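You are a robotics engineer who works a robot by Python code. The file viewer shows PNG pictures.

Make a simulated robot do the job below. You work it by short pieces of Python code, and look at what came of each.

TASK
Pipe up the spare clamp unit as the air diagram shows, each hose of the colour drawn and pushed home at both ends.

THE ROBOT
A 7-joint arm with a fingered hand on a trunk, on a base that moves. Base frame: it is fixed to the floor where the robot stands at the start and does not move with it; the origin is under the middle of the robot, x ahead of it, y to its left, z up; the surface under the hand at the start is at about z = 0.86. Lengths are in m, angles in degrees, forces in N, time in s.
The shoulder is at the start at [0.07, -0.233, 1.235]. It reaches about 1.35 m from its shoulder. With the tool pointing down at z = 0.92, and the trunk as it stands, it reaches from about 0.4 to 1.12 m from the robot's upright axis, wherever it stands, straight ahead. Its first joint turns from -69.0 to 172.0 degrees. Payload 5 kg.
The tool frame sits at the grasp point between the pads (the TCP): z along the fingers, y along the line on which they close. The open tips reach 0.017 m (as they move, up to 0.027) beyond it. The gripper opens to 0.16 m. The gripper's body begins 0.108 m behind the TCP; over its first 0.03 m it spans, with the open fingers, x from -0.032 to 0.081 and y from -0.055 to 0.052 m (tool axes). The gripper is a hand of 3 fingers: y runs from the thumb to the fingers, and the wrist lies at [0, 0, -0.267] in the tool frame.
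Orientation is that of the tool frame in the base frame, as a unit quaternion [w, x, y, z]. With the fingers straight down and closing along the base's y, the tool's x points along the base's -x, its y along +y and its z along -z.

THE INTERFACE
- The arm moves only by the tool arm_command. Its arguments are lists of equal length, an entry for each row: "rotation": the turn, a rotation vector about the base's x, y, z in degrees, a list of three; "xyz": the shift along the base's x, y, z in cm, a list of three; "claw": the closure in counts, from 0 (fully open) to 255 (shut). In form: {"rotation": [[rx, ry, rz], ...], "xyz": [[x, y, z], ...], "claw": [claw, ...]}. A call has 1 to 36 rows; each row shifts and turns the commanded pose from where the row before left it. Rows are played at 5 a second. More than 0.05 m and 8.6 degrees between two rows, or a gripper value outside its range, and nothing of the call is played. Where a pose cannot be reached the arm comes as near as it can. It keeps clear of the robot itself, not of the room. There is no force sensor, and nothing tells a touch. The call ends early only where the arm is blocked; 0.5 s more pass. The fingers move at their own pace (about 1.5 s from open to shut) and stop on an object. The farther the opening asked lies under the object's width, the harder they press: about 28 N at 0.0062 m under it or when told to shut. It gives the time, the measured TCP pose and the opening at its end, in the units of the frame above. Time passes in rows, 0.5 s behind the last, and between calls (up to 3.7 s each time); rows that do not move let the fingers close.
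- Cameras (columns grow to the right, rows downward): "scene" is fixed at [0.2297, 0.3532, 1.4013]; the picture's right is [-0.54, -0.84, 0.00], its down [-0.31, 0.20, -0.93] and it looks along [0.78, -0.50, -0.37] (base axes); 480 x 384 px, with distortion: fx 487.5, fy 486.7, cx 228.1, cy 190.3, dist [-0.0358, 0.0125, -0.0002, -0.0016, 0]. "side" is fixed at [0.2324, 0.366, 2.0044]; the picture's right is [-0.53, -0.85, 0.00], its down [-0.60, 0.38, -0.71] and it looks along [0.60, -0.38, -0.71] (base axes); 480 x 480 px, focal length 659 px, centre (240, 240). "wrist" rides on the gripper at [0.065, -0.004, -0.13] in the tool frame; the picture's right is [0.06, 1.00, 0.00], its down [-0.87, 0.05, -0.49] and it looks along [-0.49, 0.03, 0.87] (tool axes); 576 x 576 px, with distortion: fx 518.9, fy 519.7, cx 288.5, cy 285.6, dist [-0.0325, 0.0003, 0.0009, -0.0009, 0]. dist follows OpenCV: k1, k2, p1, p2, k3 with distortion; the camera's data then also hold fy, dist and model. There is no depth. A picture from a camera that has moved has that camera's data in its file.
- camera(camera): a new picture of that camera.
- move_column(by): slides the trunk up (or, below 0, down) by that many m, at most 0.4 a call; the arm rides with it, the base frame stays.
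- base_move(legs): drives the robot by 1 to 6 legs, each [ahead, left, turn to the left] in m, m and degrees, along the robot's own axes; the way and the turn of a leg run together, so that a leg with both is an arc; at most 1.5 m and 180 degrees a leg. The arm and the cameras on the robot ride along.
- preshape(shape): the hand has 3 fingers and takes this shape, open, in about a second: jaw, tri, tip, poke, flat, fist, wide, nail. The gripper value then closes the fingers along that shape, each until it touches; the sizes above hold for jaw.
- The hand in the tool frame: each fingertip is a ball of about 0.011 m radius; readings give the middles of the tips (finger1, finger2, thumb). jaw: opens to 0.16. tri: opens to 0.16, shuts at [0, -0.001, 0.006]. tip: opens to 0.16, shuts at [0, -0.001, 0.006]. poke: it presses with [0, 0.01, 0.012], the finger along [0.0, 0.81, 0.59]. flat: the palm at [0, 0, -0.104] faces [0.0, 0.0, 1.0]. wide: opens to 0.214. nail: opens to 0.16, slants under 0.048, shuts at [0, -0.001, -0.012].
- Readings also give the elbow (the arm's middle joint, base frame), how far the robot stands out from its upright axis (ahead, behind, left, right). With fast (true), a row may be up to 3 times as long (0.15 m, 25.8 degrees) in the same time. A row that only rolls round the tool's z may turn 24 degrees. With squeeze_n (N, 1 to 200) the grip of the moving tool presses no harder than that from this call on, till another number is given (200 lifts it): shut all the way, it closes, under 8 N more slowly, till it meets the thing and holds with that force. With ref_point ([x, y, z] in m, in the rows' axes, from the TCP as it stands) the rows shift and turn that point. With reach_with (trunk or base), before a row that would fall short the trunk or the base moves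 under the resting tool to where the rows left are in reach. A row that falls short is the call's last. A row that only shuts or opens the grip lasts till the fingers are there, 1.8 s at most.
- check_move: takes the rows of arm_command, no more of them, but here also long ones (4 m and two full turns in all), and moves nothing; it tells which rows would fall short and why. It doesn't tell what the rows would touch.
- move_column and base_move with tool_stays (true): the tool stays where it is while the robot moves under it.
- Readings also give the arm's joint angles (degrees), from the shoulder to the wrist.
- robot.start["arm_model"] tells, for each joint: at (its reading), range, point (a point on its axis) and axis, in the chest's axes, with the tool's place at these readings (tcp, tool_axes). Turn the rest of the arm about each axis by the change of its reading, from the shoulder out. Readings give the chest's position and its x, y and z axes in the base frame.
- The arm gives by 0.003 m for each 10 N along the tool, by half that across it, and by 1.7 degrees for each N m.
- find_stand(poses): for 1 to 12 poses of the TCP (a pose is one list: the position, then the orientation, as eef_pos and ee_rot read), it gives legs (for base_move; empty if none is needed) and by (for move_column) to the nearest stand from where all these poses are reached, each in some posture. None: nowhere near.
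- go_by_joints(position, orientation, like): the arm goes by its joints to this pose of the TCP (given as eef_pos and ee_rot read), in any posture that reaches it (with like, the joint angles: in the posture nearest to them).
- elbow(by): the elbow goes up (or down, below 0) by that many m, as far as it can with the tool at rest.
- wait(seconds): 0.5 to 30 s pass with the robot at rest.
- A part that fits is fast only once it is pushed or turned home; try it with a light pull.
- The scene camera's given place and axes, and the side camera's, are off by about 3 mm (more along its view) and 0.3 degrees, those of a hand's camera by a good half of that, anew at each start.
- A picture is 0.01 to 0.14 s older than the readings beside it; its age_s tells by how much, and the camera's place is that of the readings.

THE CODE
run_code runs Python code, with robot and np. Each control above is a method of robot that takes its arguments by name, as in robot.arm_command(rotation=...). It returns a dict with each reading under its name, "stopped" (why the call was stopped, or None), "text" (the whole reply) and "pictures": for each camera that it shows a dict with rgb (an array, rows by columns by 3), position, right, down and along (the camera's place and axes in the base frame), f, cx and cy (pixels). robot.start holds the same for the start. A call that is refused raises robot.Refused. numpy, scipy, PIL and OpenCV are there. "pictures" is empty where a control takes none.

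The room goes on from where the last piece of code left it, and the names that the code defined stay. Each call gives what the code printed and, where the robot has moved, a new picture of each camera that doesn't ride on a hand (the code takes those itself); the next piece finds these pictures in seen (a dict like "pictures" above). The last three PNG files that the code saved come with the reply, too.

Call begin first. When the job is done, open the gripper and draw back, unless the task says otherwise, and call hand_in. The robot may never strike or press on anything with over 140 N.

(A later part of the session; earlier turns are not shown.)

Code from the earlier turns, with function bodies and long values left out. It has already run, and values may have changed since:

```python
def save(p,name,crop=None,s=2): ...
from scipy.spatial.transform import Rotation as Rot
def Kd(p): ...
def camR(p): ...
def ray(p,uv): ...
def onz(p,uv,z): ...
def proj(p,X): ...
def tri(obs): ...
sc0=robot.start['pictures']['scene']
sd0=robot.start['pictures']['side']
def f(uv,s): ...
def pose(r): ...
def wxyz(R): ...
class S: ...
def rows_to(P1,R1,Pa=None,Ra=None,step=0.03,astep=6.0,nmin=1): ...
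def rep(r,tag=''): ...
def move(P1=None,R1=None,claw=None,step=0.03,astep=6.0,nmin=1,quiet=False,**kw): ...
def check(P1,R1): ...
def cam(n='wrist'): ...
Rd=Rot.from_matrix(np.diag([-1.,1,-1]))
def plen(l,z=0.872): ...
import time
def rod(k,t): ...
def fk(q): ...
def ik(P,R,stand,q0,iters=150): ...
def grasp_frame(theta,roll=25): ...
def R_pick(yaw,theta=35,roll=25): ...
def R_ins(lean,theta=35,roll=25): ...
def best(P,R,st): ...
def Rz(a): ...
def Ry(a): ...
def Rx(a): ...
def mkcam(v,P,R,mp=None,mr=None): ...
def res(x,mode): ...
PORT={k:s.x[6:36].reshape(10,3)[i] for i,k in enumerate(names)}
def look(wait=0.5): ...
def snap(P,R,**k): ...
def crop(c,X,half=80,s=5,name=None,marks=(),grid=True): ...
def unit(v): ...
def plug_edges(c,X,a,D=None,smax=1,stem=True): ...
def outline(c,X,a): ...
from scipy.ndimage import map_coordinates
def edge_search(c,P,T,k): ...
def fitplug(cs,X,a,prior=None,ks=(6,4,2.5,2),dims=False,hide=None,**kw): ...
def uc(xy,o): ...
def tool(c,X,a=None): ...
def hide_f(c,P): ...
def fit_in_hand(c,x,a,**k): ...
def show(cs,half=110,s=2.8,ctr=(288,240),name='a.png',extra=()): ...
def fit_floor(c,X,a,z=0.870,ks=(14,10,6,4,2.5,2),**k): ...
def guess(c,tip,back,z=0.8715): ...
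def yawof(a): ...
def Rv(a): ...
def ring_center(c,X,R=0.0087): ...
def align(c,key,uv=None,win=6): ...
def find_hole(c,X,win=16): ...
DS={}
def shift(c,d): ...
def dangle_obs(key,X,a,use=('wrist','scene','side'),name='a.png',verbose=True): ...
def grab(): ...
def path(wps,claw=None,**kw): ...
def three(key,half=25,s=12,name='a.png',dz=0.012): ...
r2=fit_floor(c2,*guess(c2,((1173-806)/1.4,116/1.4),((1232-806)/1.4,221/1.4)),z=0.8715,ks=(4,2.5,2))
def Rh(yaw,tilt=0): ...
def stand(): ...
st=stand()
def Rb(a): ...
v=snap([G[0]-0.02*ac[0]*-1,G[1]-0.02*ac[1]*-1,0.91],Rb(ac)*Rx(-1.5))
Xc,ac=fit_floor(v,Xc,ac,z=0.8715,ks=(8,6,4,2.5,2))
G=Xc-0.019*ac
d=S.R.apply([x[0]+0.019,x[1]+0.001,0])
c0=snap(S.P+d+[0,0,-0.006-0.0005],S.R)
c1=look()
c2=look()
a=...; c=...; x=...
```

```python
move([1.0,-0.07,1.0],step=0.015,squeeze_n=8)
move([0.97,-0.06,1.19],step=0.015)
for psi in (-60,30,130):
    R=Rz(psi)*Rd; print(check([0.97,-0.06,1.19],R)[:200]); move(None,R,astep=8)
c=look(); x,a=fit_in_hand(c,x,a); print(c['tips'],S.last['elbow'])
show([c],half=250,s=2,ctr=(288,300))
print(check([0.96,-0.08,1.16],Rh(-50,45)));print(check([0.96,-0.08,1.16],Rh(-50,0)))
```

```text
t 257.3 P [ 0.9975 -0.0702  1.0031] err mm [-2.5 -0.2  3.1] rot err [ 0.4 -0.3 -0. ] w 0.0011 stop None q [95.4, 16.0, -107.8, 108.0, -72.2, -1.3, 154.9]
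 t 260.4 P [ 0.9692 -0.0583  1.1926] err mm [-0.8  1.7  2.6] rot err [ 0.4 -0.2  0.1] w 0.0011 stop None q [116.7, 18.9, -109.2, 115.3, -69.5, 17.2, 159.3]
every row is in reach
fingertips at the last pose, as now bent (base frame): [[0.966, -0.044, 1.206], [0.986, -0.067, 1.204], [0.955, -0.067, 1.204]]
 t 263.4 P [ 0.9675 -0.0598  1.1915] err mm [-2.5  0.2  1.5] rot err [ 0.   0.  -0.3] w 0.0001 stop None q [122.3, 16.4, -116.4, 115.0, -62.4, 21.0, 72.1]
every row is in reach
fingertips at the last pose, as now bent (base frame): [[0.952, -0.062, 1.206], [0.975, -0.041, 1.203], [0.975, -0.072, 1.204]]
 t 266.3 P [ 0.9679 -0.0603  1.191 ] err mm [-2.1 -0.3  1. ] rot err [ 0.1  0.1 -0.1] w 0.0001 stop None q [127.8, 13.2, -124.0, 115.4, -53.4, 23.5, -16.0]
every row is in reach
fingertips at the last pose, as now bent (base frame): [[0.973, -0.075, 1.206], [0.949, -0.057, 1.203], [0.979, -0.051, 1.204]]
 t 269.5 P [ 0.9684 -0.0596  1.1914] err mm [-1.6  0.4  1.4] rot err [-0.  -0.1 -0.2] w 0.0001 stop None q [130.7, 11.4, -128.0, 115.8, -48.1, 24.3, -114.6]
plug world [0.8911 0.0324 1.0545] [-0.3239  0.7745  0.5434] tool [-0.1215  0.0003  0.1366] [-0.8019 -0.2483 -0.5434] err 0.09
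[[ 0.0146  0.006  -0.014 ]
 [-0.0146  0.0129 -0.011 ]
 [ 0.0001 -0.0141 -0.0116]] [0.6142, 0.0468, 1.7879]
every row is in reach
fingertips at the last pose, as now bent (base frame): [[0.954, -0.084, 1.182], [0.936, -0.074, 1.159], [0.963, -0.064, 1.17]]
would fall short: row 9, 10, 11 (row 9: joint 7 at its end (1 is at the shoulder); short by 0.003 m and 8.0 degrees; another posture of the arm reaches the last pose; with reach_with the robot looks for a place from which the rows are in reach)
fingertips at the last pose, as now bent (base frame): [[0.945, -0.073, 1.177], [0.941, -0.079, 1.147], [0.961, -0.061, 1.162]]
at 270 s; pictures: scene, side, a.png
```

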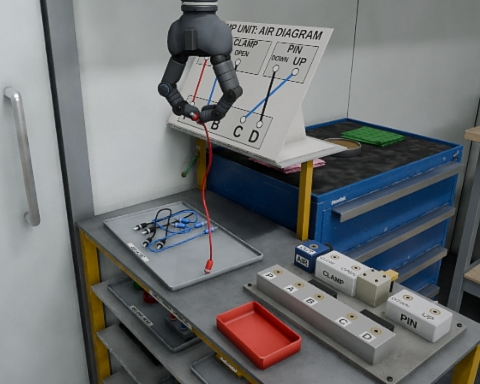

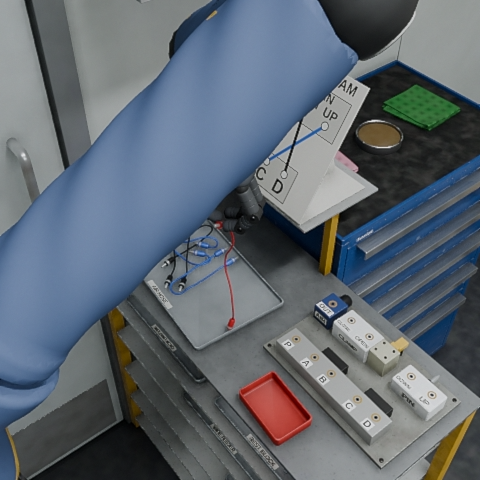

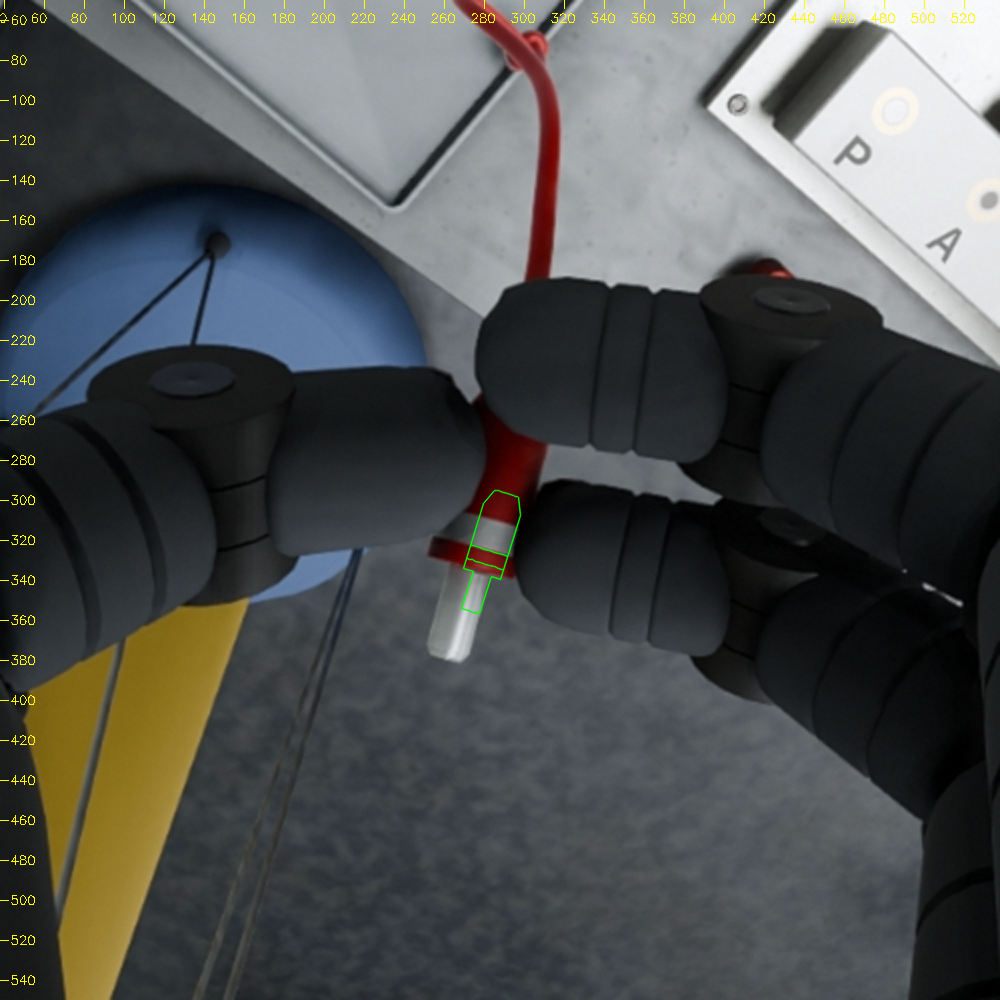

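```python
x,a=fit_in_hand(c,[-0.017,-0.004,-0.009],unit([-0.9,-0.1,-0.4]),prior=lambda X,a:[(tool(c,X-a*0.018)[2]+0.002)*300])
ca=c
for psi in (30,-60,-140):
    R=Rz(psi)*Rd; move([1.0,-0.07,1.18],R,astep=8)
move([1.0,-0.07,1.10],step=0.01)
c=look(); x,a=fit_in_hand(c,x,a,prior=lambda X,a:[(tool(c,X-a*0.018)[2]+0.002)*300]); print(c['tips'])
show([ca,c],half=120,s=4,ctr=(288,300))
print(check([0.96,-0.08,1.10],Rh(-50,0)))
```

```text
plug world [ 0.9616 -0.0458  1.2039] [-0.3501  0.7517  0.559 ] tool [-0.0162 -0.0041 -0.0127] [-0.8011 -0.2136 -0.5591] err 0.0
 t 273.0 P [ 0.9981 -0.0703  1.1812] err mm [-1.9 -0.3  1.2] rot err [-0.1 -0.3 -0.1] w 0.0001 stop None q [121.9, 12.7, -118.0, 111.8, -59.9, 21.3, -17.4]
 t 275.8 P [ 0.9982 -0.0703  1.182 ] err mm [-1.8 -0.3  2. ] rot err [ 0.4 -0.1 -0. ] w 0.0001 stop None q [115.9, 15.2, -110.0, 110.8, -69.2, 18.8, 70.0]
 t 278.5 P [ 0.9975 -0.0704  1.1818] err mm [-2.5 -0.4  1.8] rot err [ 0.3 -0.2 -0.1] w 0.0001 stop None q [115.9, 15.2, -110.1, 110.8, -69.0, 18.8, 150.1]
 t 280.7 P [ 0.9983 -0.0712  1.1012] err mm [-1.7 -1.2  1.2] rot err [ 0.3 -0.2 -0. ] w 0.0001 stop None q [110.9, 14.4, -112.8, 110.6, -66.7, 12.9, 150.1]
plug world [ 0.9836 -0.0794  1.1132] [-0.779  -0.3179  0.5404] tool [-0.0171 -0.0044 -0.0115] [-0.7987 -0.2585 -0.5434] err 0.0
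[[ 0.0146  0.006  -0.014 ]
 [-0.0146  0.0129 -0.011 ]
 [ 0.0001 -0.0141 -0.0116]]
every row is in reach
fingertips at the last pose, as now bent (base frame): [[0.944, -0.074, 1.116], [0.941, -0.081, 1.086], [0.961, -0.062, 1.101]]
at 283 s; pictures: scene, side, a.png
```

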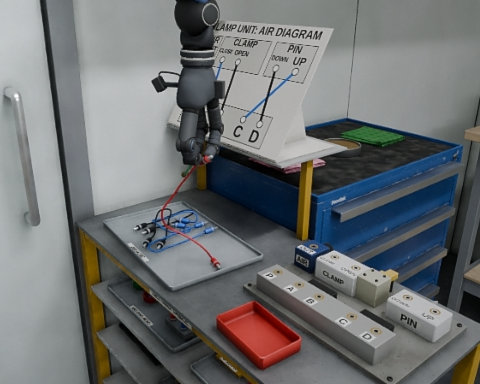

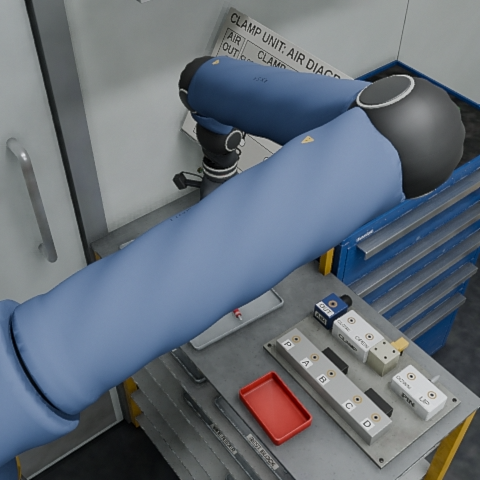

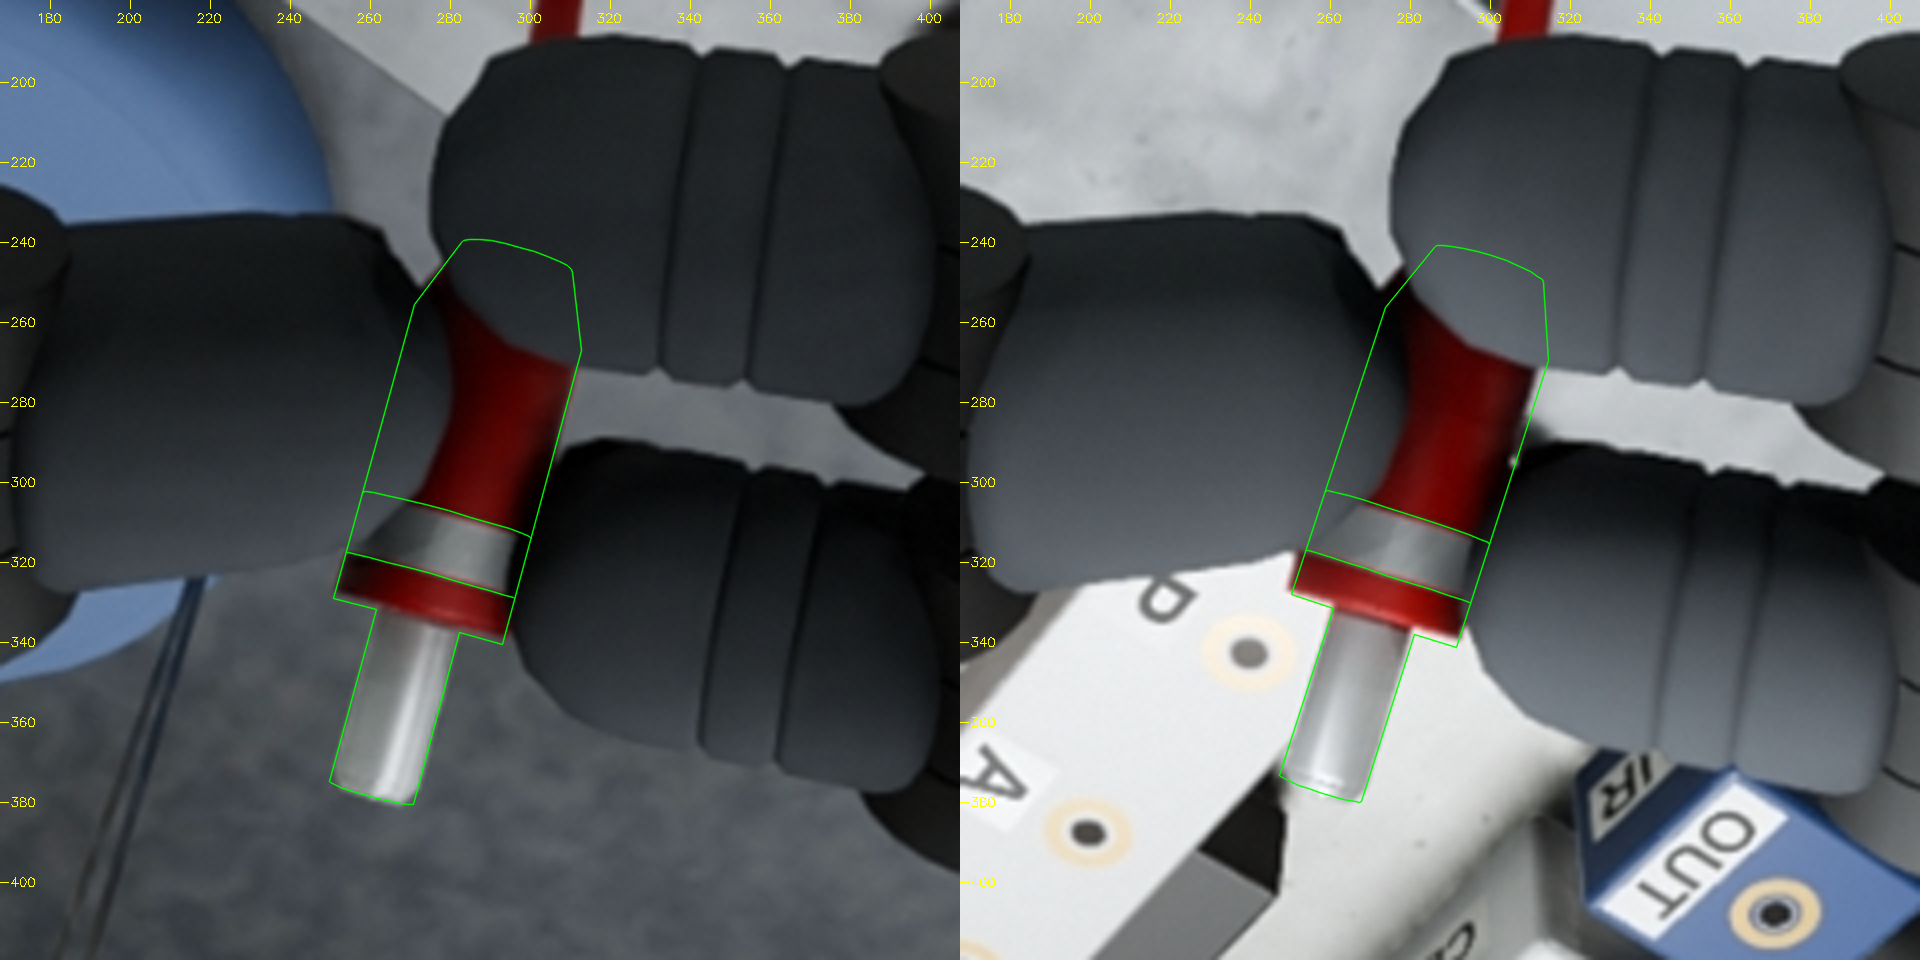

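```python
print(onz(sc0,(216,263),0.872))
path([([0.93,-0.05,0.98],Rz(-130)*Rd,0.012),([0.915,-0.05,0.885],None,0.01),([0.915,-0.05,0.871],None,0.005)])
move(claw=215); robot.wait(seconds=0.5); move(S.P+[0,0,0.015],step=0.01); v=snap([0.90,-0.06,0.93],S.R)
save(v,'a.png',s=1.6)
```

```text
[ 1.0004 -0.1117  0.872 ]
 t 291.8 P [ 0.9142 -0.0503  0.8715] err mm [-0.8 -0.3  0.5] rot err [ 0.2 -0.1 -0.5] w 0.0005 stop None q [95.9, 18.1, -124.9, 110.2, -56.9, -5.6, 134.3]
 t 293.5 P [ 0.9142 -0.0499  0.8716] err mm [-0.8  0.1  0.6] rot err [ 0.2 -0.1 -0.5] w 0.0245 stop None q [95.9, 18.1, -124.9, 110.2, -56.9, -5.7, 134.4]
 t 294.7 P [ 0.9144 -0.0502  0.887 ] err mm [-0.6 -0.2  1. ] rot err [ 0.2 -0.1 -0.5] w 0.0248 stop None q [97.2, 18.3, -124.8, 111.1, -57.2, -4.7, 135.0]
 t 295.6 P [ 0.9006 -0.0606  0.9296] err mm [ 0.6 -0.6 -0.4] rot err [ 0.1 -0.2 -0.5] w 0.0248 stop None q [100.8, 20.4, -123.7, 113.1, -58.7, -1.8, 134.7]
at 296 s; pictures: scene, side, a.png
```

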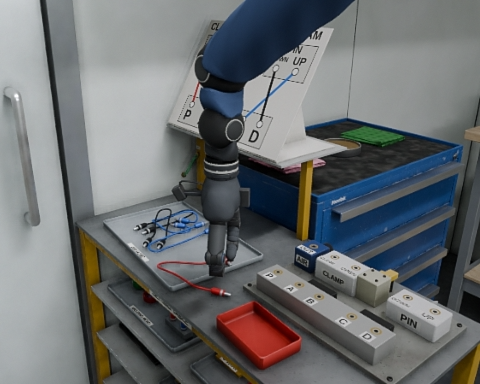

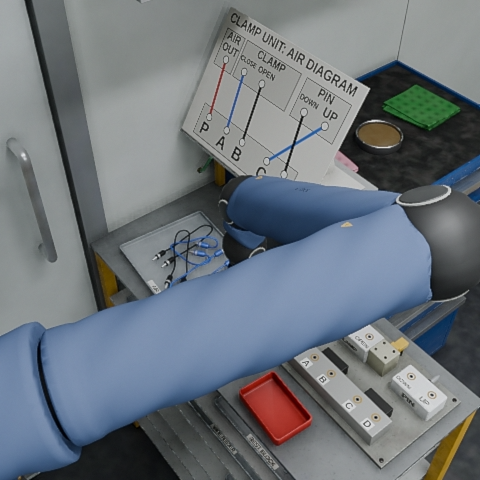

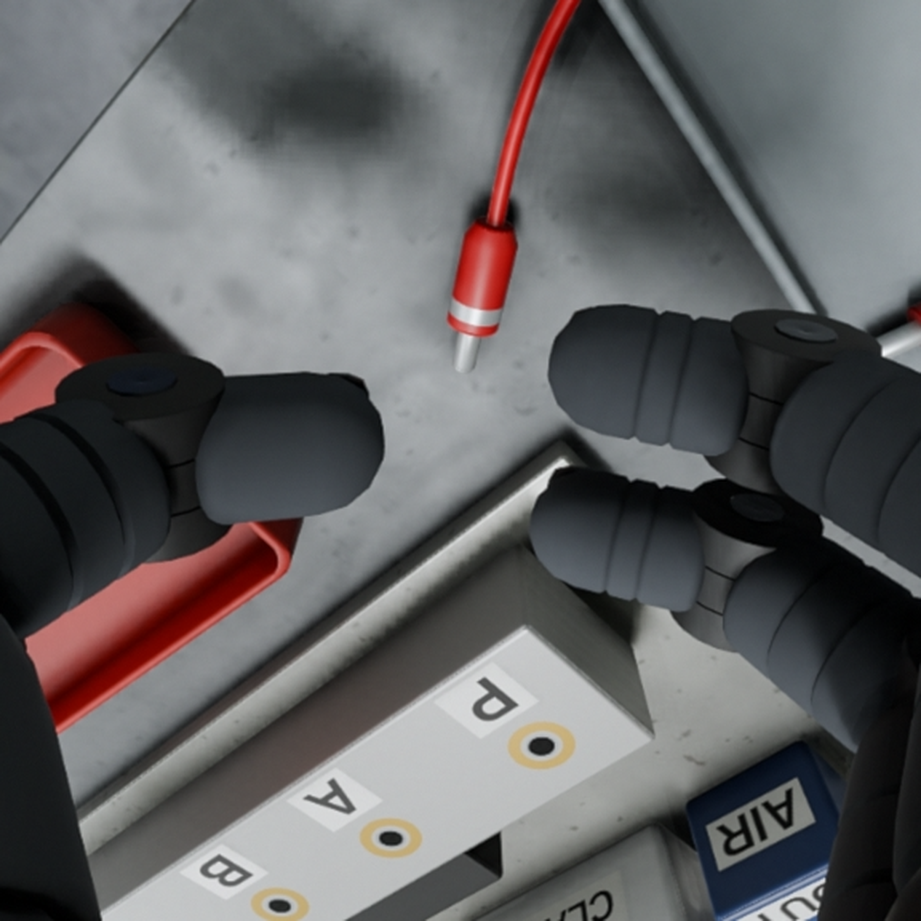

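```python
Xc,ac=guess(v,(464/1.6,370/1.6),(495/1.6,224/1.6),0.868)
Xc,ac=fitplug([v],Xc,ac,ks=(4,2.5,2),prior=lambda X,a:[a[2]*30]);print(Xc,ac,yawof(ac))
def nail_down(Xc,ac,sT=0.018,front=2,dyaw=0,w=218,roll=-1.5,zc=None,show_=True):
    """lower the nail hand round a lying plug; thumb sT behind the shoulder"""
    ah=unit([ac[0],ac[1],0]); R=Rz(yawof(ah)+dyaw-(0 if front==2 else 180))*Rd*Rx(roll)
    G=Xc-sT*ah; zf=(Xc[2] if zc is None else zc)-0.006
    if S.claw!=w: move(claw=w,quiet=True)
    move([G[0],G[1],max(zf+0.035,min(S.P[2],zf+0.06))],R,quiet=True)
    c=snap([G[0],G[1],zf+0.012],R,step=0.012,quiet=True)
    x,a=fit_in_hand(c,*tool(c,Xc,ac),ks=(8,5,3,2),prior=lambda X,a:[(X[2]-Xc[2])*300,(a[2]-ac[2])*10])
    g=x-sT*a; d=S.R.apply([g[0],g[1]+0.001,0]); d[2]=0; print('corr',d)
    if np.linalg.norm(d)>0.008: show([c],ctr=(288,280)); raise RuntimeError('large correction')
    P=S.P+d; P[2]=zf-0.0005
    move([P[0],P[1],S.P[2]],quiet=True); c0=snap(P,R,step=0.006)
    x,a=fit_in_hand(c0,x-R.inv().apply(P-c['Pc']),a,ks=(6,4,3,2))
    return c0,x,a
c0,x,a=nail_down(Xc,ac,sT=0.018)
move(claw=251,squeeze_n=6); c1=look(); print(c1['tips'],c1['w'])
move(S.P+[0,0,0.015],step=0.006); c2=look(); print(c2['tips'],c2['w'])
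for c in (c1,c2): x,a=fit_in_hand(c,x,a)
show([c0,c1,c2],ctr=(288,300))
```

```text
[ 0.8994 -0.0645  0.8716] [-0.714  -0.6785 -0.1729] -136.45798263170326
plug world [ 0.8994 -0.0663  0.8638] [-0.5731 -0.5481 -0.6093] tool [-0.0182  0.0008  0.0148] [-0.7944 -0.0153  0.6072] err 0.42
corr [-0.0014 -0.0042  0.    ]
 t 300.7 P [ 0.9105 -0.056   0.8663] err mm [-0.6  0.3  1.2] rot err [ 0.1 -0.2 -0.1] w 0.0238 stop None q [94.8, 19.3, -125.2, 110.1, -55.6, -8.0, 139.1]
plug world [ 0.8987 -0.0665  0.8625] [-0.5462 -0.5127 -0.6624] tool [-0.0152 -0.0014  0.0044] [-0.7509 -0.0224  0.66  ] err 0.35
 t 302.7 P [ 0.9099 -0.0572  0.8677] err mm [-1.2 -0.9  2.6] rot err [ 0.  -0.3 -0.1] w 0.0029 stop None q [94.9, 19.3, -125.1, 110.1, -55.6, -8.0, 139.1]
[[ 0.0149  0.0089 -0.0129]
 [-0.0153  0.0122 -0.0113]
 [ 0.0005 -0.016  -0.0132]] 0.0034
 t 304.2 P [ 0.9087 -0.0558  0.8808] err mm [-2.4  0.5  0.7] rot err [ 0.  -0.4 -0.1] w 0.0018 stop None q [95.8, 19.8, -124.4, 111.1, -56.4, -7.4, 139.5]
[[ 0.0145  0.008  -0.0135]
 [-0.0149  0.0124 -0.0095]
 [-0.0003 -0.0149 -0.0123]] 0.0014
plug world [ 0.8959 -0.0686  0.8564] [-0.5379 -0.5279 -0.6573] tool [-0.0186 -0.0019  0.0107] [-0.7552 -0.0055  0.6555] err 0.01
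plug world [ 0.9128 -0.047   0.9121] [-0.4646 -0.5613 -0.6849] tool [ 0.0087 -0.0034 -0.0312] [-0.7252  0.0668  0.6852] err 0.07
at 305 s; pictures: scene, side, a.png
```

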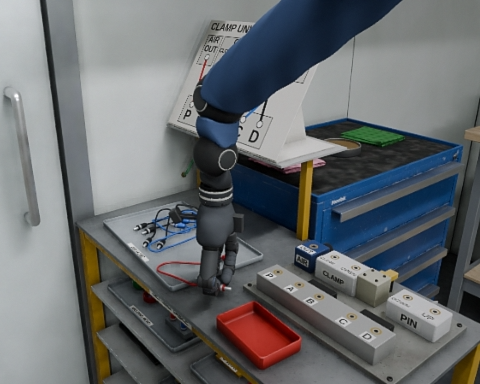

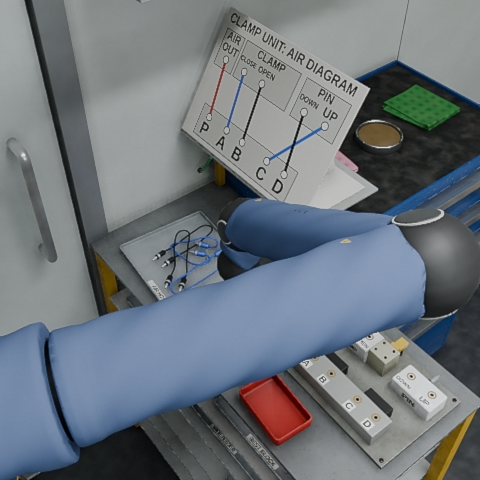

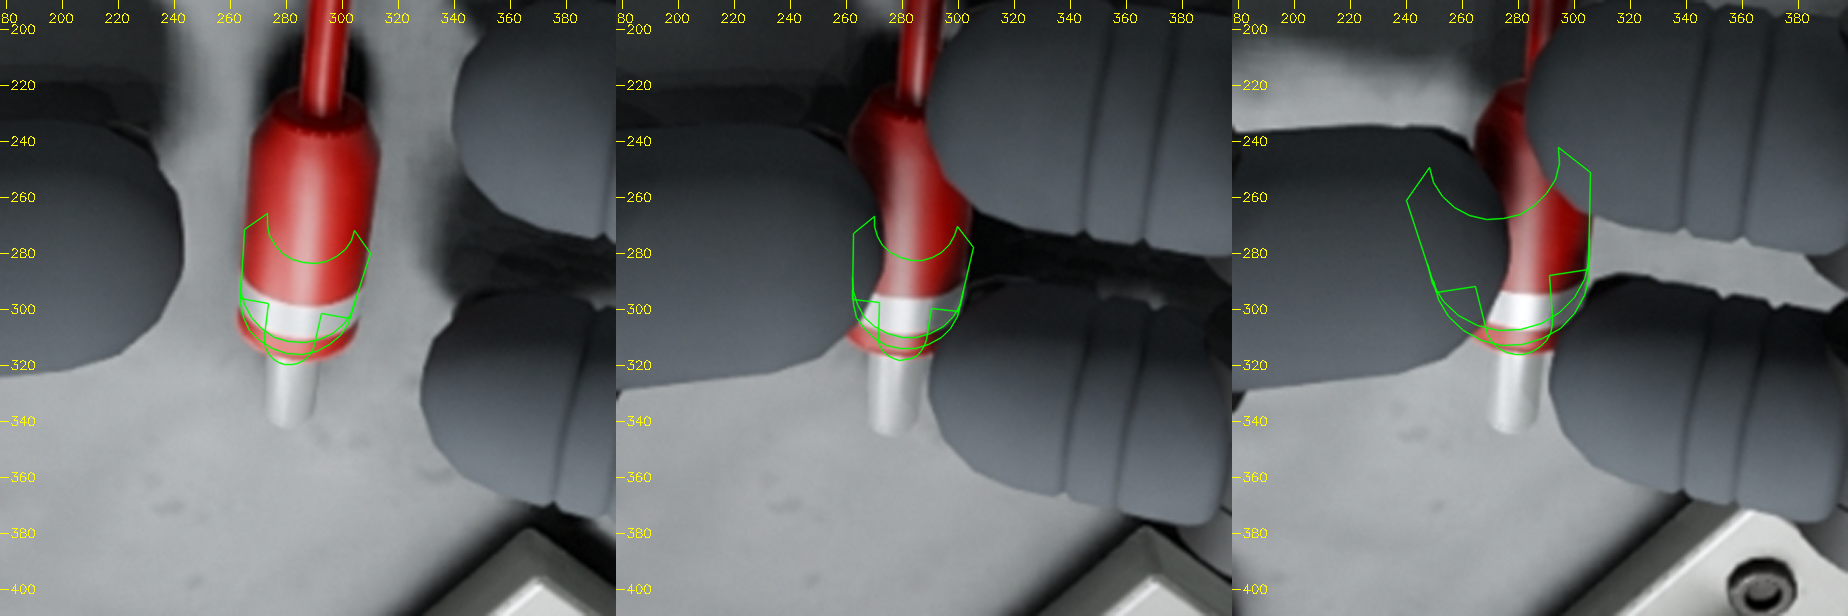

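```python
def classes(c,col):
    key='cl'+col
    if key not in c:
        im=np.asarray(c['rgb']).astype(np.float32); r,g,b=im[...,0],im[...,1],im[...,2]; mx=im.max(-1); mn=im.min(-1); sat=(mx-mn)/(mx+8)
        if col=='red': body=np.clip(((r-np.maximum(g,b))/(r+10)-0.15)/0.15,0,1)
        elif col=='blue': body=np.clip(((b-r)/(b+10)-0.22)/0.15,0,1)
        else: body=np.clip((95-mx)/35,0,1)*np.clip((0.35-sat)/0.1,0,1)
        lt=np.clip((0.25-sat)/0.1,0,1)*np.clip((mx-55)/40,0,1)
        c[key]=(body,lt)
    return c[key]
def score(c,X,a,col):
    body,lt=classes(c,col); o=c['position']; w=o-X; e1=unit(w-(w@a)*a); e2=np.cross(a,e1)
    def surf(ss,r,angs):
        ss,t=np.meshgrid(ss,np.radians(angs)); ss=ss.ravel()[:,None];t=t.ravel()[:,None]
        return X-ss*a+r*(np.cos(t)*e1+np.sin(t)*e2)
    groups=[(surf([0.0087,0.011,0.014,0.017,0.020],0.006,[-55,-25,0,25,55]),body,1,1.0),(surf([0.0017],0.006,[-50,-25,0,25,50]),body,1,0.7),(surf([0.0043,0.0064],0.006,[-50,-25,0,25,50]),lt,1,1.0),
            (surf([0.003,0.010,0.016,0.020],0.0078,[-90,90]),body,-1,0.3 if col=='black' else 0.7),(surf([-0.006,-0.009,-0.011],0.003,[-35,0,35]),lt,1,0.5)]
    s_=0
    for P,m,sg,wt in groups:
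        uv=proj(c,P); v=map_coordinates(m,[uv[:,1],uv[:,0]],order=1,mode='nearest'); h=hide_f(c,P) if 'tips' in c else np.ones(len(P))
        v=v if sg>0 else 1-v
        s_+=wt*(v*h+0.55*(1-h)).mean()
    return s_
def edge_score(c,X,a):
    P,T,L=plug_edges(c,X,a); q,n,w=edge_search(c,P,T,1.5); h=hide_f(c,P) if 'tips' in c else np.ones(len(P))
    d=np.abs(((proj(c,P)-q)*n).sum(1)); return (w*np.exp(-0.5*(d/0.7)**2)*h+0.4*(1-h)).mean()
def robust_fit(c,X,a,col,prior=None,rng=0.006,arng=15,n=250,top=4,seed=0):
    g=np.random.default_rng(seed); X=np.array(X,float); a=unit(a); cand=[]
    def pen(X,a): return 0 if prior is None else 0.02*np.sum(np.square(prior(X,a)))
    def pert(X,a,r,ar):
        v=unit(X-c['position']); d=g.normal(size=3)*r; d-=0.6*v*(d@v); M=X-0.008*a+d; a2=unit(a+g.normal(size=3)*np.radians(ar)); return M+0.008*a2,a2
    pop=[(X,a)]+[pert(X,a,rng*0.6,arng*0.6) for i in range(n)]
    sc=[score(c,*p,col)-pen(*p) for p in pop]
    for r,ar in ((0.0012,5),(0.0005,3)):
        idx=np.argsort(sc)[::-1][:8]; pop=[pop[i] for i in idx]; sc=[sc[i] for i in idx]
        new=[pert(*pop[i%8],r,ar) for i in range(120)]; pop+=new; sc+=[score(c,*p,col)-pen(*p) for p in new]
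    out=[]
    for i in np.argsort(sc)[::-1][:top]:
        X2,a2=fitplug([c],*pop[i],prior=prior,ks=(4,3,2,1.5),hide=hide_f if 'tips' in c else None)
        out.append((score(c,X2,a2,col)+2*edge_score(c,X2,a2)-pen(X2,a2),X2,a2))
    out.sort(key=lambda t:-t[0]); s_,X,a=out[0]; c['fit']=(X,a); robust_fit.s=s_
    return X,a
S.col='red'
def fit_in_hand(c,x,a,prior=None,**k):
    k.pop('ks',None)
    Xc,ac=robust_fit(c,c['P']+c['R'].apply(x),c['R'].apply(a),S.col,prior=prior,**k); x,a=tool(c,Xc,ac); c['ft']=(x,a)
    print('plug world',Xc,ac,'tool',x,a,'score',round(robust_fit.s,2)); return x,a
t0=time.time()
for c in (c0,c1,c2): x,a=fit_in_hand(c,[-0.018,-0.001,-0.006],[-1,0,0])
print(time.time()-t0)
show([c0,c1,c2],ctr=(288,300))
```

```text
plug world [ 0.9012 -0.0642  0.8708] [-0.7205 -0.6653 -0.1957] tool [-0.0118 -0.0011 -0.0039] [-0.9811 -0.0188  0.1927] score 5.34
plug world [ 0.8986 -0.0657  0.8678] [-0.7051 -0.7089 -0.0174] tool [-0.0147 -0.0018 -0.0007] [-0.9995  0.0284  0.0157] score 4.04
plug world [ 0.9024 -0.0573  0.8929] [-0.7965 -0.5814 -0.1663] tool [-0.006  -0.0036 -0.012 ] [-0.9782 -0.1323  0.1601] score 3.94
9.006723642349243
at 305 s; pictures: a.png
```

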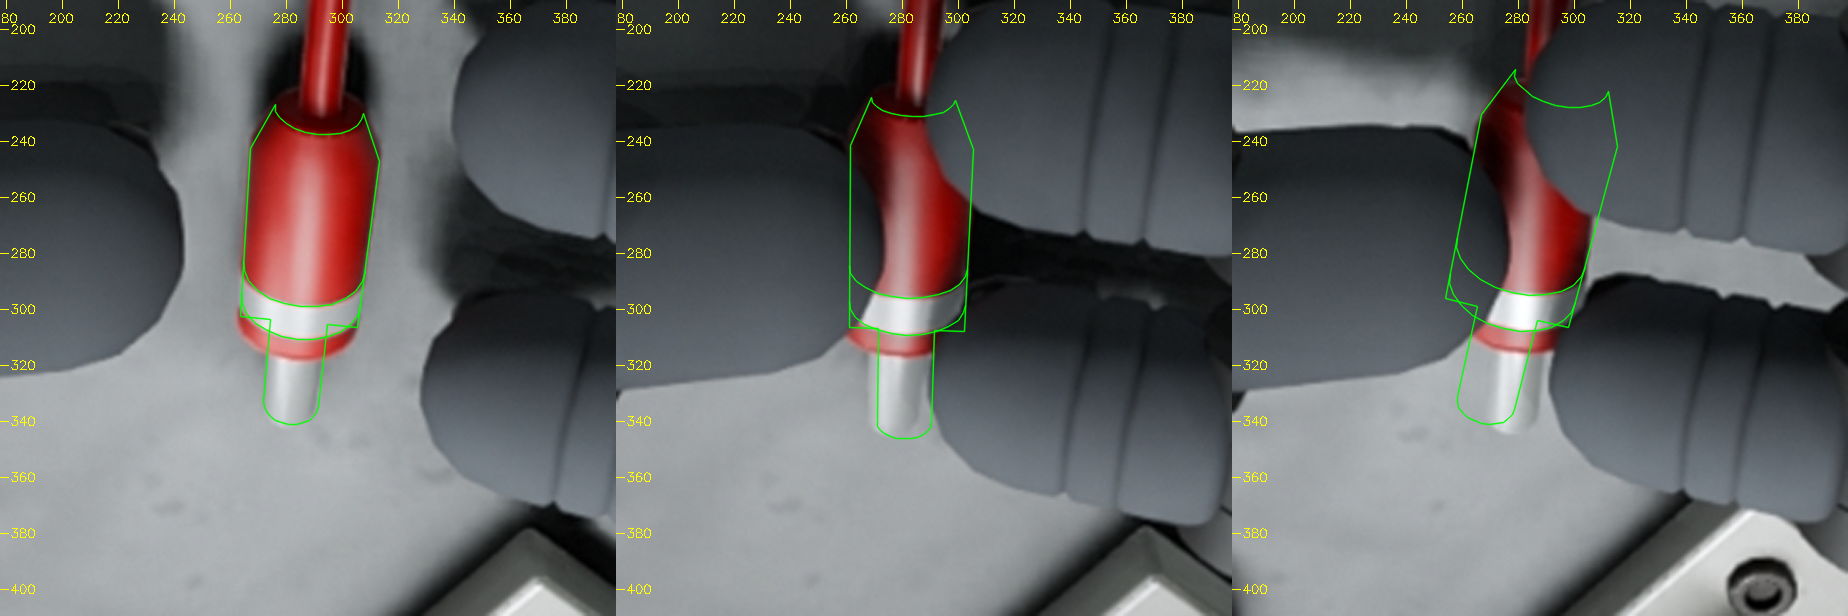

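```python
def hide_f(c,P):
    T=c['P']+c['R'].apply(c['tips']); o=c['position']; d=P-o; L=np.linalg.norm(d,axis=1); d=d/L[:,None]; w=np.ones(len(P))
    for t in T:
        s_=d@(t-o); dist=np.linalg.norm(o+d*s_[:,None]-t,axis=1); w*=~((dist<0.0113)&(s_<L+0.004))
    return w
def held_prior(c,z0=-0.004,k=600):
    def pr(X,a):
        x,b=tool(c,X,a); g=x-b*(x[0]/b[0]) if abs(b[0])>0.3 else x
        return [(g[2]-z0)*k,(g[1]+0.001)*300]
    return pr
move(S.P+[0,0,-0.014],step=0.005); move(claw=218); 
c0=snap(S.P+S.R.apply([0.006,0,0])+[0,0,-0.001],S.R)
x,a=fit_in_hand(c0,[-0.018,-0.001,-0.004],[-1,0,0.1])
show([c0],ctr=(288,300))
```

```text
t 305.7 P [ 0.9099 -0.0568  0.8683] err mm [-1.2 -0.5  2.2] rot err [ 0.  -0.3 -0.1] w 0.0014 stop None q [94.6, 19.6, -124.7, 110.1, -56.1, -8.0, 138.9]
 t 307.0 P [ 0.9099 -0.0567  0.8682] err mm [-1.2 -0.4  2.1] rot err [ 0.  -0.3 -0.1] w 0.0213 stop None q [94.6, 19.6, -124.7, 110.2, -56.0, -8.1, 138.9]
 t 307.7 P [ 0.9139 -0.0522  0.8666] err mm [-1.5 -0.   1.5] rot err [ 0.  -0.3 -0.1] w 0.0214 stop None q [94.4, 19.2, -124.5, 110.4, -56.2, -8.4, 139.5]
plug world [ 0.8998 -0.0643  0.8707] [-0.7151 -0.6763 -0.1768] tool [-0.0183 -0.0017 -0.0047] [-0.9848 -0.0074  0.1738] score 5.28
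at 308 s; pictures: scene, side, a.png
```

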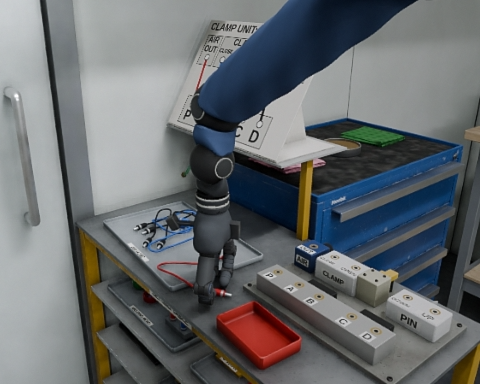

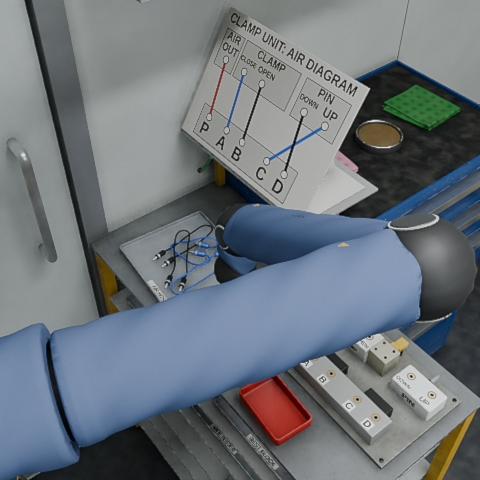

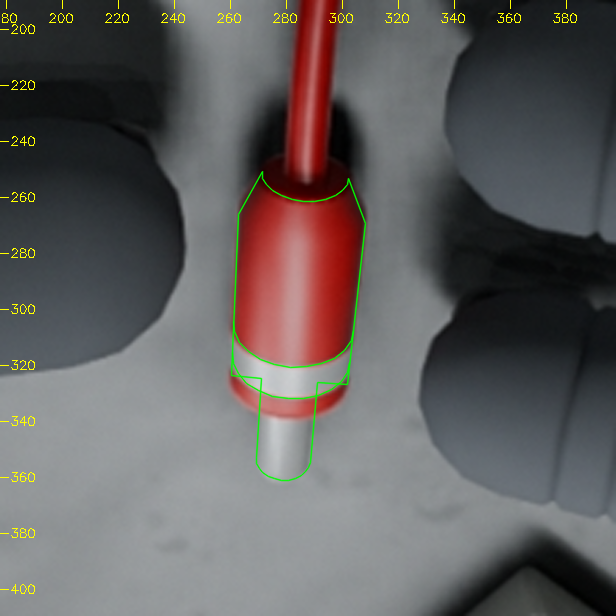

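```python
move(claw=248,squeeze_n=10); c1=look(); print(c1['tips'],c1['w'])
move(S.P+[0,0,0.02],step=0.006); c2=look(); print(c2['tips'],c2['w'])
move(S.P+[0,0,0.06],step=0.01); c3=look(); print(c3['tips'],c3['w'])
for c in (c1,c2,c3): x,a=fit_in_hand(c,x,a,prior=held_prior(c))
show([c1,c2,c3],ctr=(288,300))
```

```text
t 309.5 P [ 0.9138 -0.0523  0.8664] err mm [-1.6 -0.1  1.3] rot err [ 0.  -0.3 -0.1] w 0.0052 stop None q [94.4, 19.2, -124.5, 110.3, -56.2, -8.4, 139.5]
[[ 0.0145  0.0119 -0.0122]
 [-0.0148  0.013  -0.0109]
 [ 0.0009 -0.0136 -0.0125]] 0.0041
 t 311.6 P [ 0.914  -0.0519  0.8869] err mm [-1.4  0.3  1.8] rot err [ 0.  -0.3 -0.1] w 0.0046 stop None q [95.7, 19.7, -123.5, 111.6, -57.4, -7.5, 140.3]
[[ 0.0145  0.0119 -0.0122]
 [-0.0149  0.0132 -0.0117]
 [-0.0002 -0.0149 -0.0129]] 0.005
 t 313.7 P [ 0.9139 -0.0526  0.9458] err mm [-1.5 -0.4  0.7] rot err [-0.1 -0.4  0. ] w 0.0038 stop None q [99.5, 21.2, -120.4, 114.7, -60.7, -4.2, 142.2]
[[ 0.0145  0.0119 -0.0122]
 [-0.0147  0.0127 -0.0117]
 [-0.0005 -0.0137 -0.0125]] 0.0039
plug world [ 0.8985 -0.0667  0.8672] [-0.7086 -0.6966 -0.112 ] tool [-0.0208 -0.0009 -0.0012] [-0.9939  0.0136  0.1095] score 4.25
plug world [ 0.8981 -0.0653  0.8891] [-0.7404 -0.6646 -0.1009] tool [-0.0205 -0.0014 -0.0026] [-0.9948 -0.0308  0.0975] score 4.45
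plug world [ 0.8984 -0.0652  0.9497] [-0.7516 -0.6592 -0.0237] tool [-0.0203 -0.0014 -0.0036] [-0.999  -0.0405  0.0201] score 4.66
at 314 s; pictures: scene, side, a.png
```

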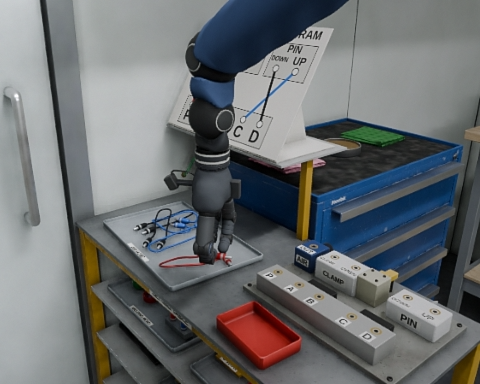

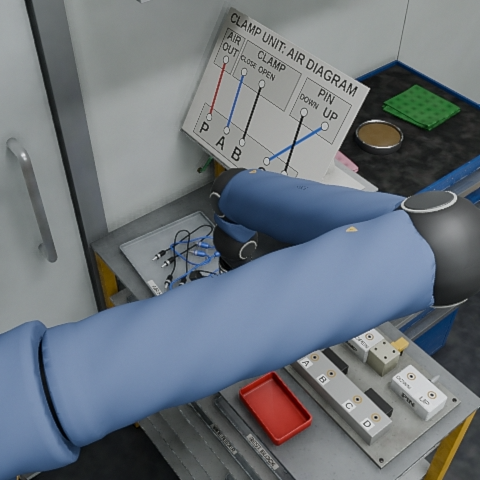

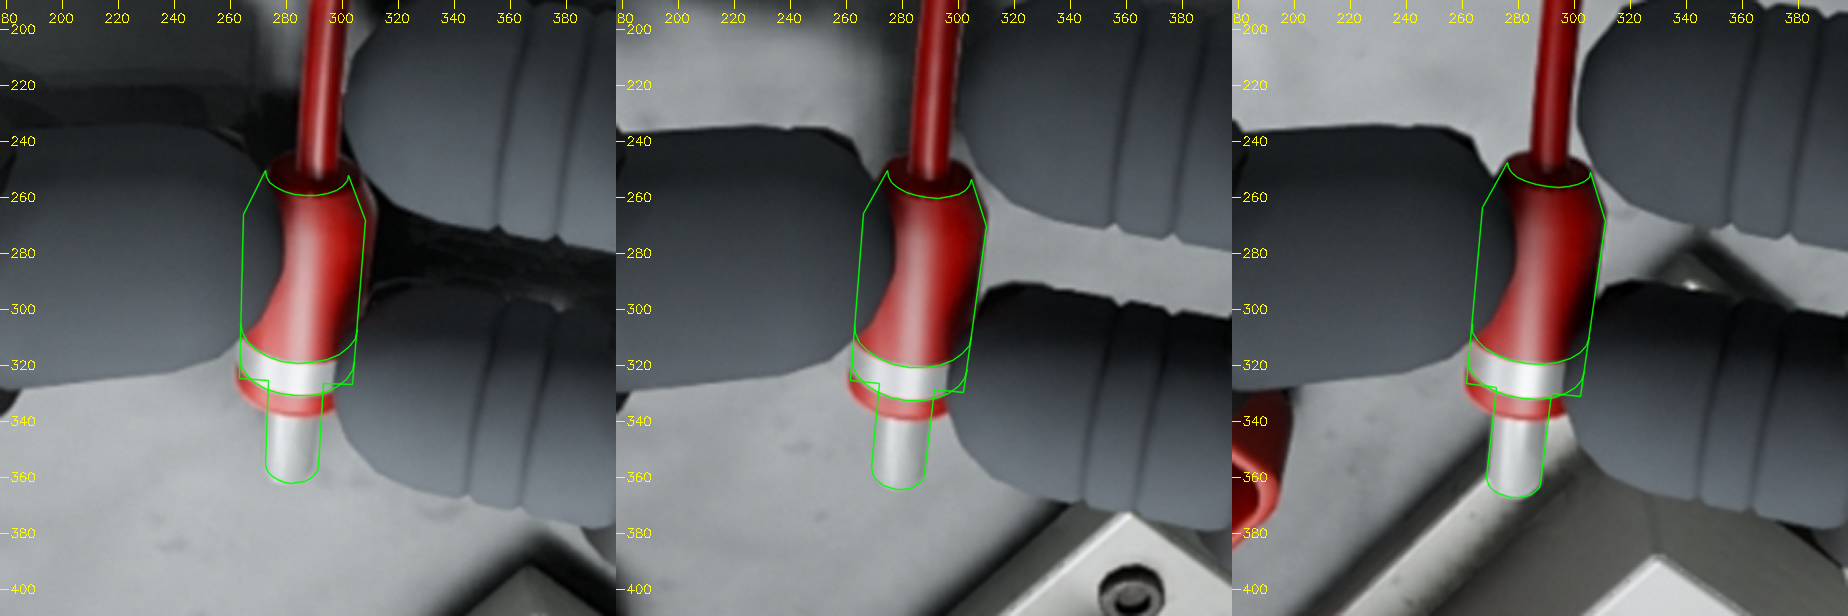

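```python
move([0.91,-0.07,1.0],step=0.012)
R1=Rh(-45,0); print(check([0.90,-0.09,1.0],R1))
from scipy.spatial.transform import Slerp
Rm=Slerp([0,1],Rot.concatenate([S.R,R1]))([0.5])[0]; print(Rm.as_matrix())
move([0.905,-0.08,1.0],Rm,astep=5); print(S.last['elbow']); c1=look()
move([0.90,-0.09,1.0],R1,astep=5); print(S.last['elbow']); c2=look()
for c in (c1,c2): x,a=fit_in_hand(c,x,a,prior=held_prior(c))
show([c1,c2],ctr=(288,300),half=160,s=2.8)
```

```text
t 316.1 P [ 0.9094 -0.0706  1.0003] err mm [-0.6 -0.6  0.3] rot err [ 0.  -0.4 -0.1] w 0.0042 stop None q [103.2, 22.8, -117.7, 115.1, -63.5, 0.4, 141.5]
every row is in reach
fingertips at the last pose, as now bent (base frame): [[0.882, -0.09, 1.016], [0.881, -0.09, 0.986], [0.9, -0.07, 1.001]]
[[ 0.707  -0.0182  0.707 ]
 [ 0.2279 -0.9405 -0.2521]
 [ 0.6695  0.3393 -0.6608]]
 t 319.5 P [ 0.9028 -0.0802  1.0003] err mm [-2.2 -0.2  0.3] rot err [ 0.4  0.  -0.2] w 0.0038 stop None q [84.9, 53.9, -111.2, 125.8, -20.5, -14.5, 143.2]
[0.2593, 0.0962, 1.3835]
 t 323.9 P [ 0.8989 -0.0899  0.9997] err mm [-1.1  0.1 -0.3] rot err [-0.1 -0.   0. ] w 0.0038 stop None q [47.8, 52.6, -104.8, 122.5, 47.2, -13.2, 131.7]
[0.2586, 0.1818, 1.1745]
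plug world [ 0.8858 -0.0822  0.989 ] [-0.7583 -0.1545 -0.6333] tool [-0.0207 -0.0016 -0.0044] [-0.9956 -0.0534 -0.0773] score 4.56
plug world [ 0.8966 -0.0853  0.9794] [-0.0793  0.1622 -0.9836] tool [-0.0206 -0.0015 -0.0052] [-0.9835 -0.0597 -0.171 ] score 4.22
at 325 s; pictures: scene, side, a.png
```

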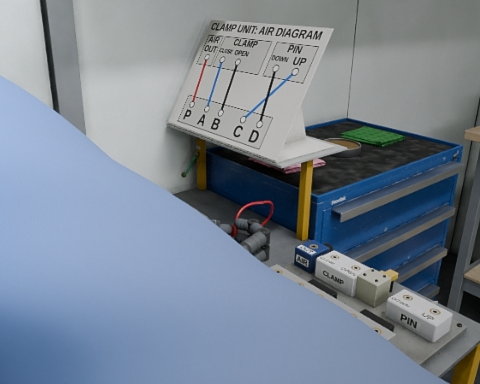

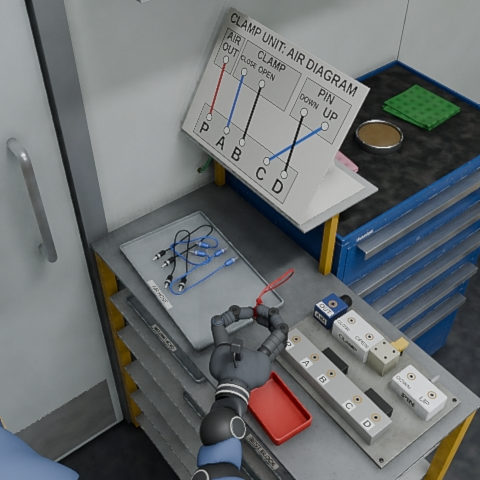

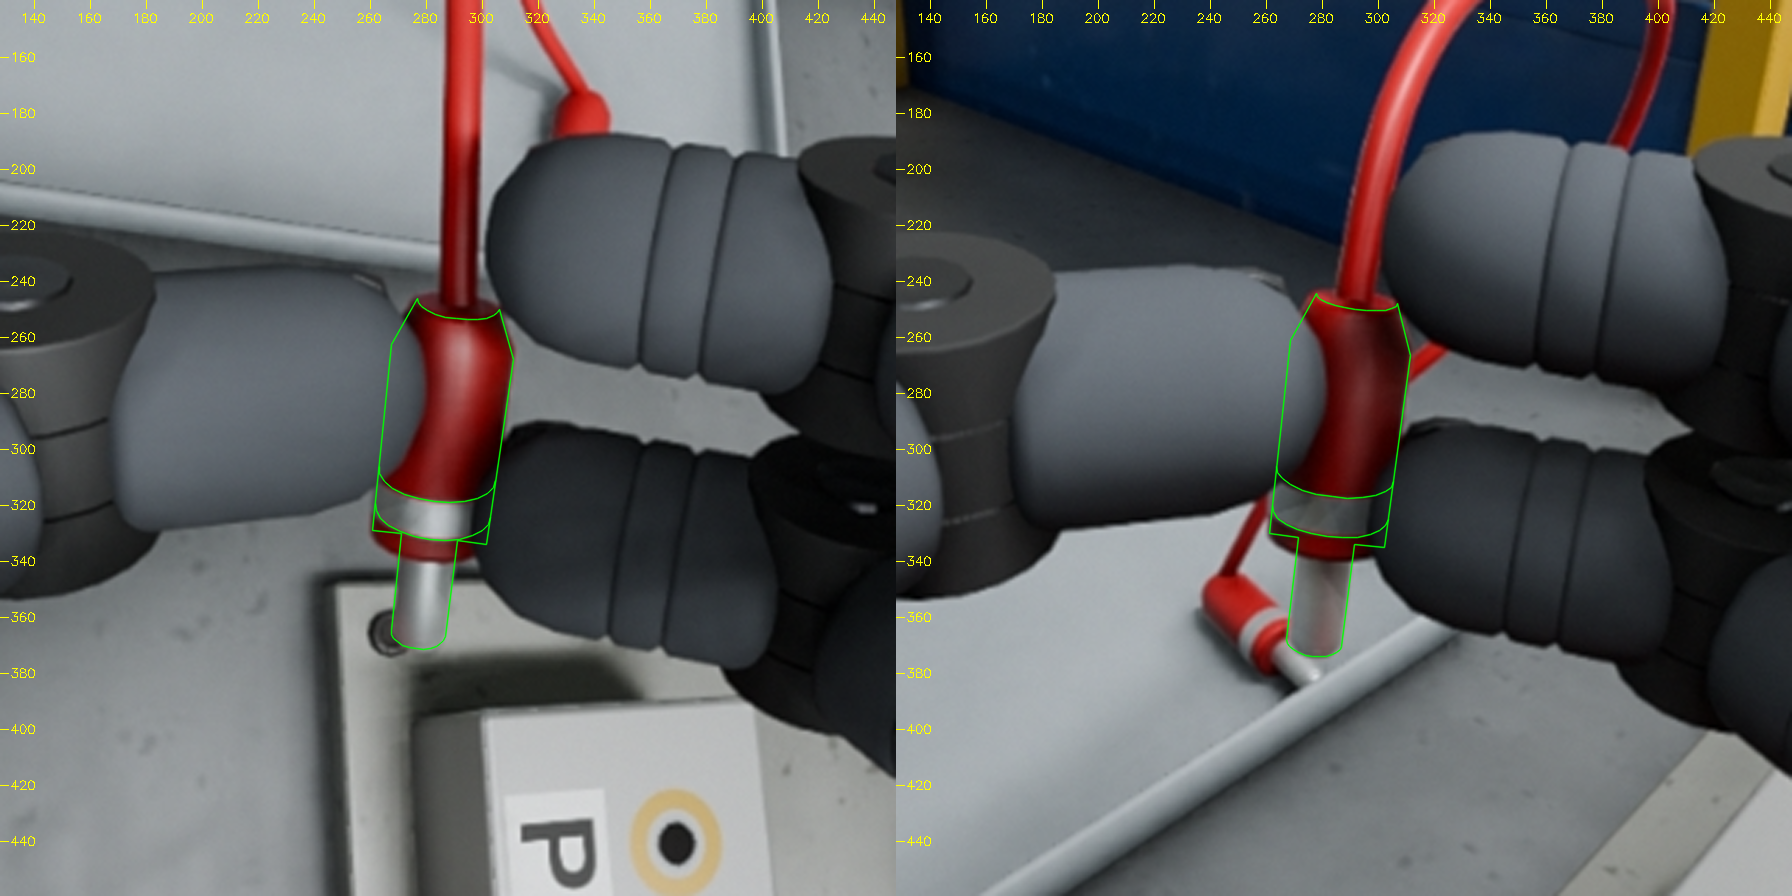

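```python
def tipw(x,a,P=None,R=None):
    P=S.P if P is None else P; R=S.R if R is None else R
    return P+R.apply(x+0.013*a)
def goto_tip(T,x,a,R=None,**k):
    R=S.R if R is None else R
    return move(np.array(T)-R.apply(x+0.013*a),R,**k)
def port_obs(key,x,a,win=14,z0=-0.004,prior=True,**k):
    c=look(); x,a=fit_in_hand(c,x,a,prior=held_prior(c,z0) if prior else None,**k)
    uv=find_hole(c,PORT[key],win); H=onz(c,uv,PORT[key][2]); X,A=c['fit']; T=X+0.013*A
    print('hole',H,'vs model',np.round((H-PORT[key])*1000,1),'tip-hole mm',np.round((T-H)*1000,1),'in tool',np.round(c['R'].inv().apply(T-H)*1000,1))
    c['H']=H; return c,x,a,T-H
goto_tip(PORT['P']+[0,0,0.04],x,a,step=0.01); print(S.last['elbow'])
goto_tip(PORT['P']+[0,0,0.014],x,a,step=0.006); print(S.last['elbow'])
c1,x,a,e=port_obs('P',x,a)
sd=shift(cam('side'),DS['side']['P']); sc=shift(cam('scene'),DS['scene']['P'])
X,A=c1['fit']
save(np.hstack([crop(c1,(288,340),110,3.2,marks=outline(c1,X,A)+[c1['H']]),crop(sd,PORT['P'],44,8,marks=outline(sd,X,A)+[PORT['P']])]),'a.png',s=1)
```

```text
t 327.0 P [ 0.8546 -0.1664  0.9829] err mm [-0.7  0.9  2. ] rot err [-0.1 -0.   0.2] w 0.0032 stop None q [50.6, 54.4, -103.1, 113.6, 42.6, -7.4, 141.7]
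[0.2457, 0.1789, 1.2014]
 t 328.5 P [ 0.8555 -0.1665  0.9564] err mm [0.2 0.8 1.5] rot err [-0.  -0.1  0.1] w 0.0034 stop None q [49.5, 53.2, -104.0, 111.1, 44.0, -5.9, 141.8]
[0.2548, 0.18, 1.1897]
plug world [ 0.8498 -0.1576  0.9353] [-0.3548  0.0173 -0.9348] tool [-0.0211 -0.0038 -0.01  ] [-0.9348  0.2382 -0.2635] score 3.03
hole [ 0.8546 -0.1609  0.9075] vs model [ 3.  -0.4  0. ] tip-hole mm [-9.4  3.5 15.6] in tool [15.6  4.2 -9.1]
at 329 s; pictures: scene, side, a.png
```

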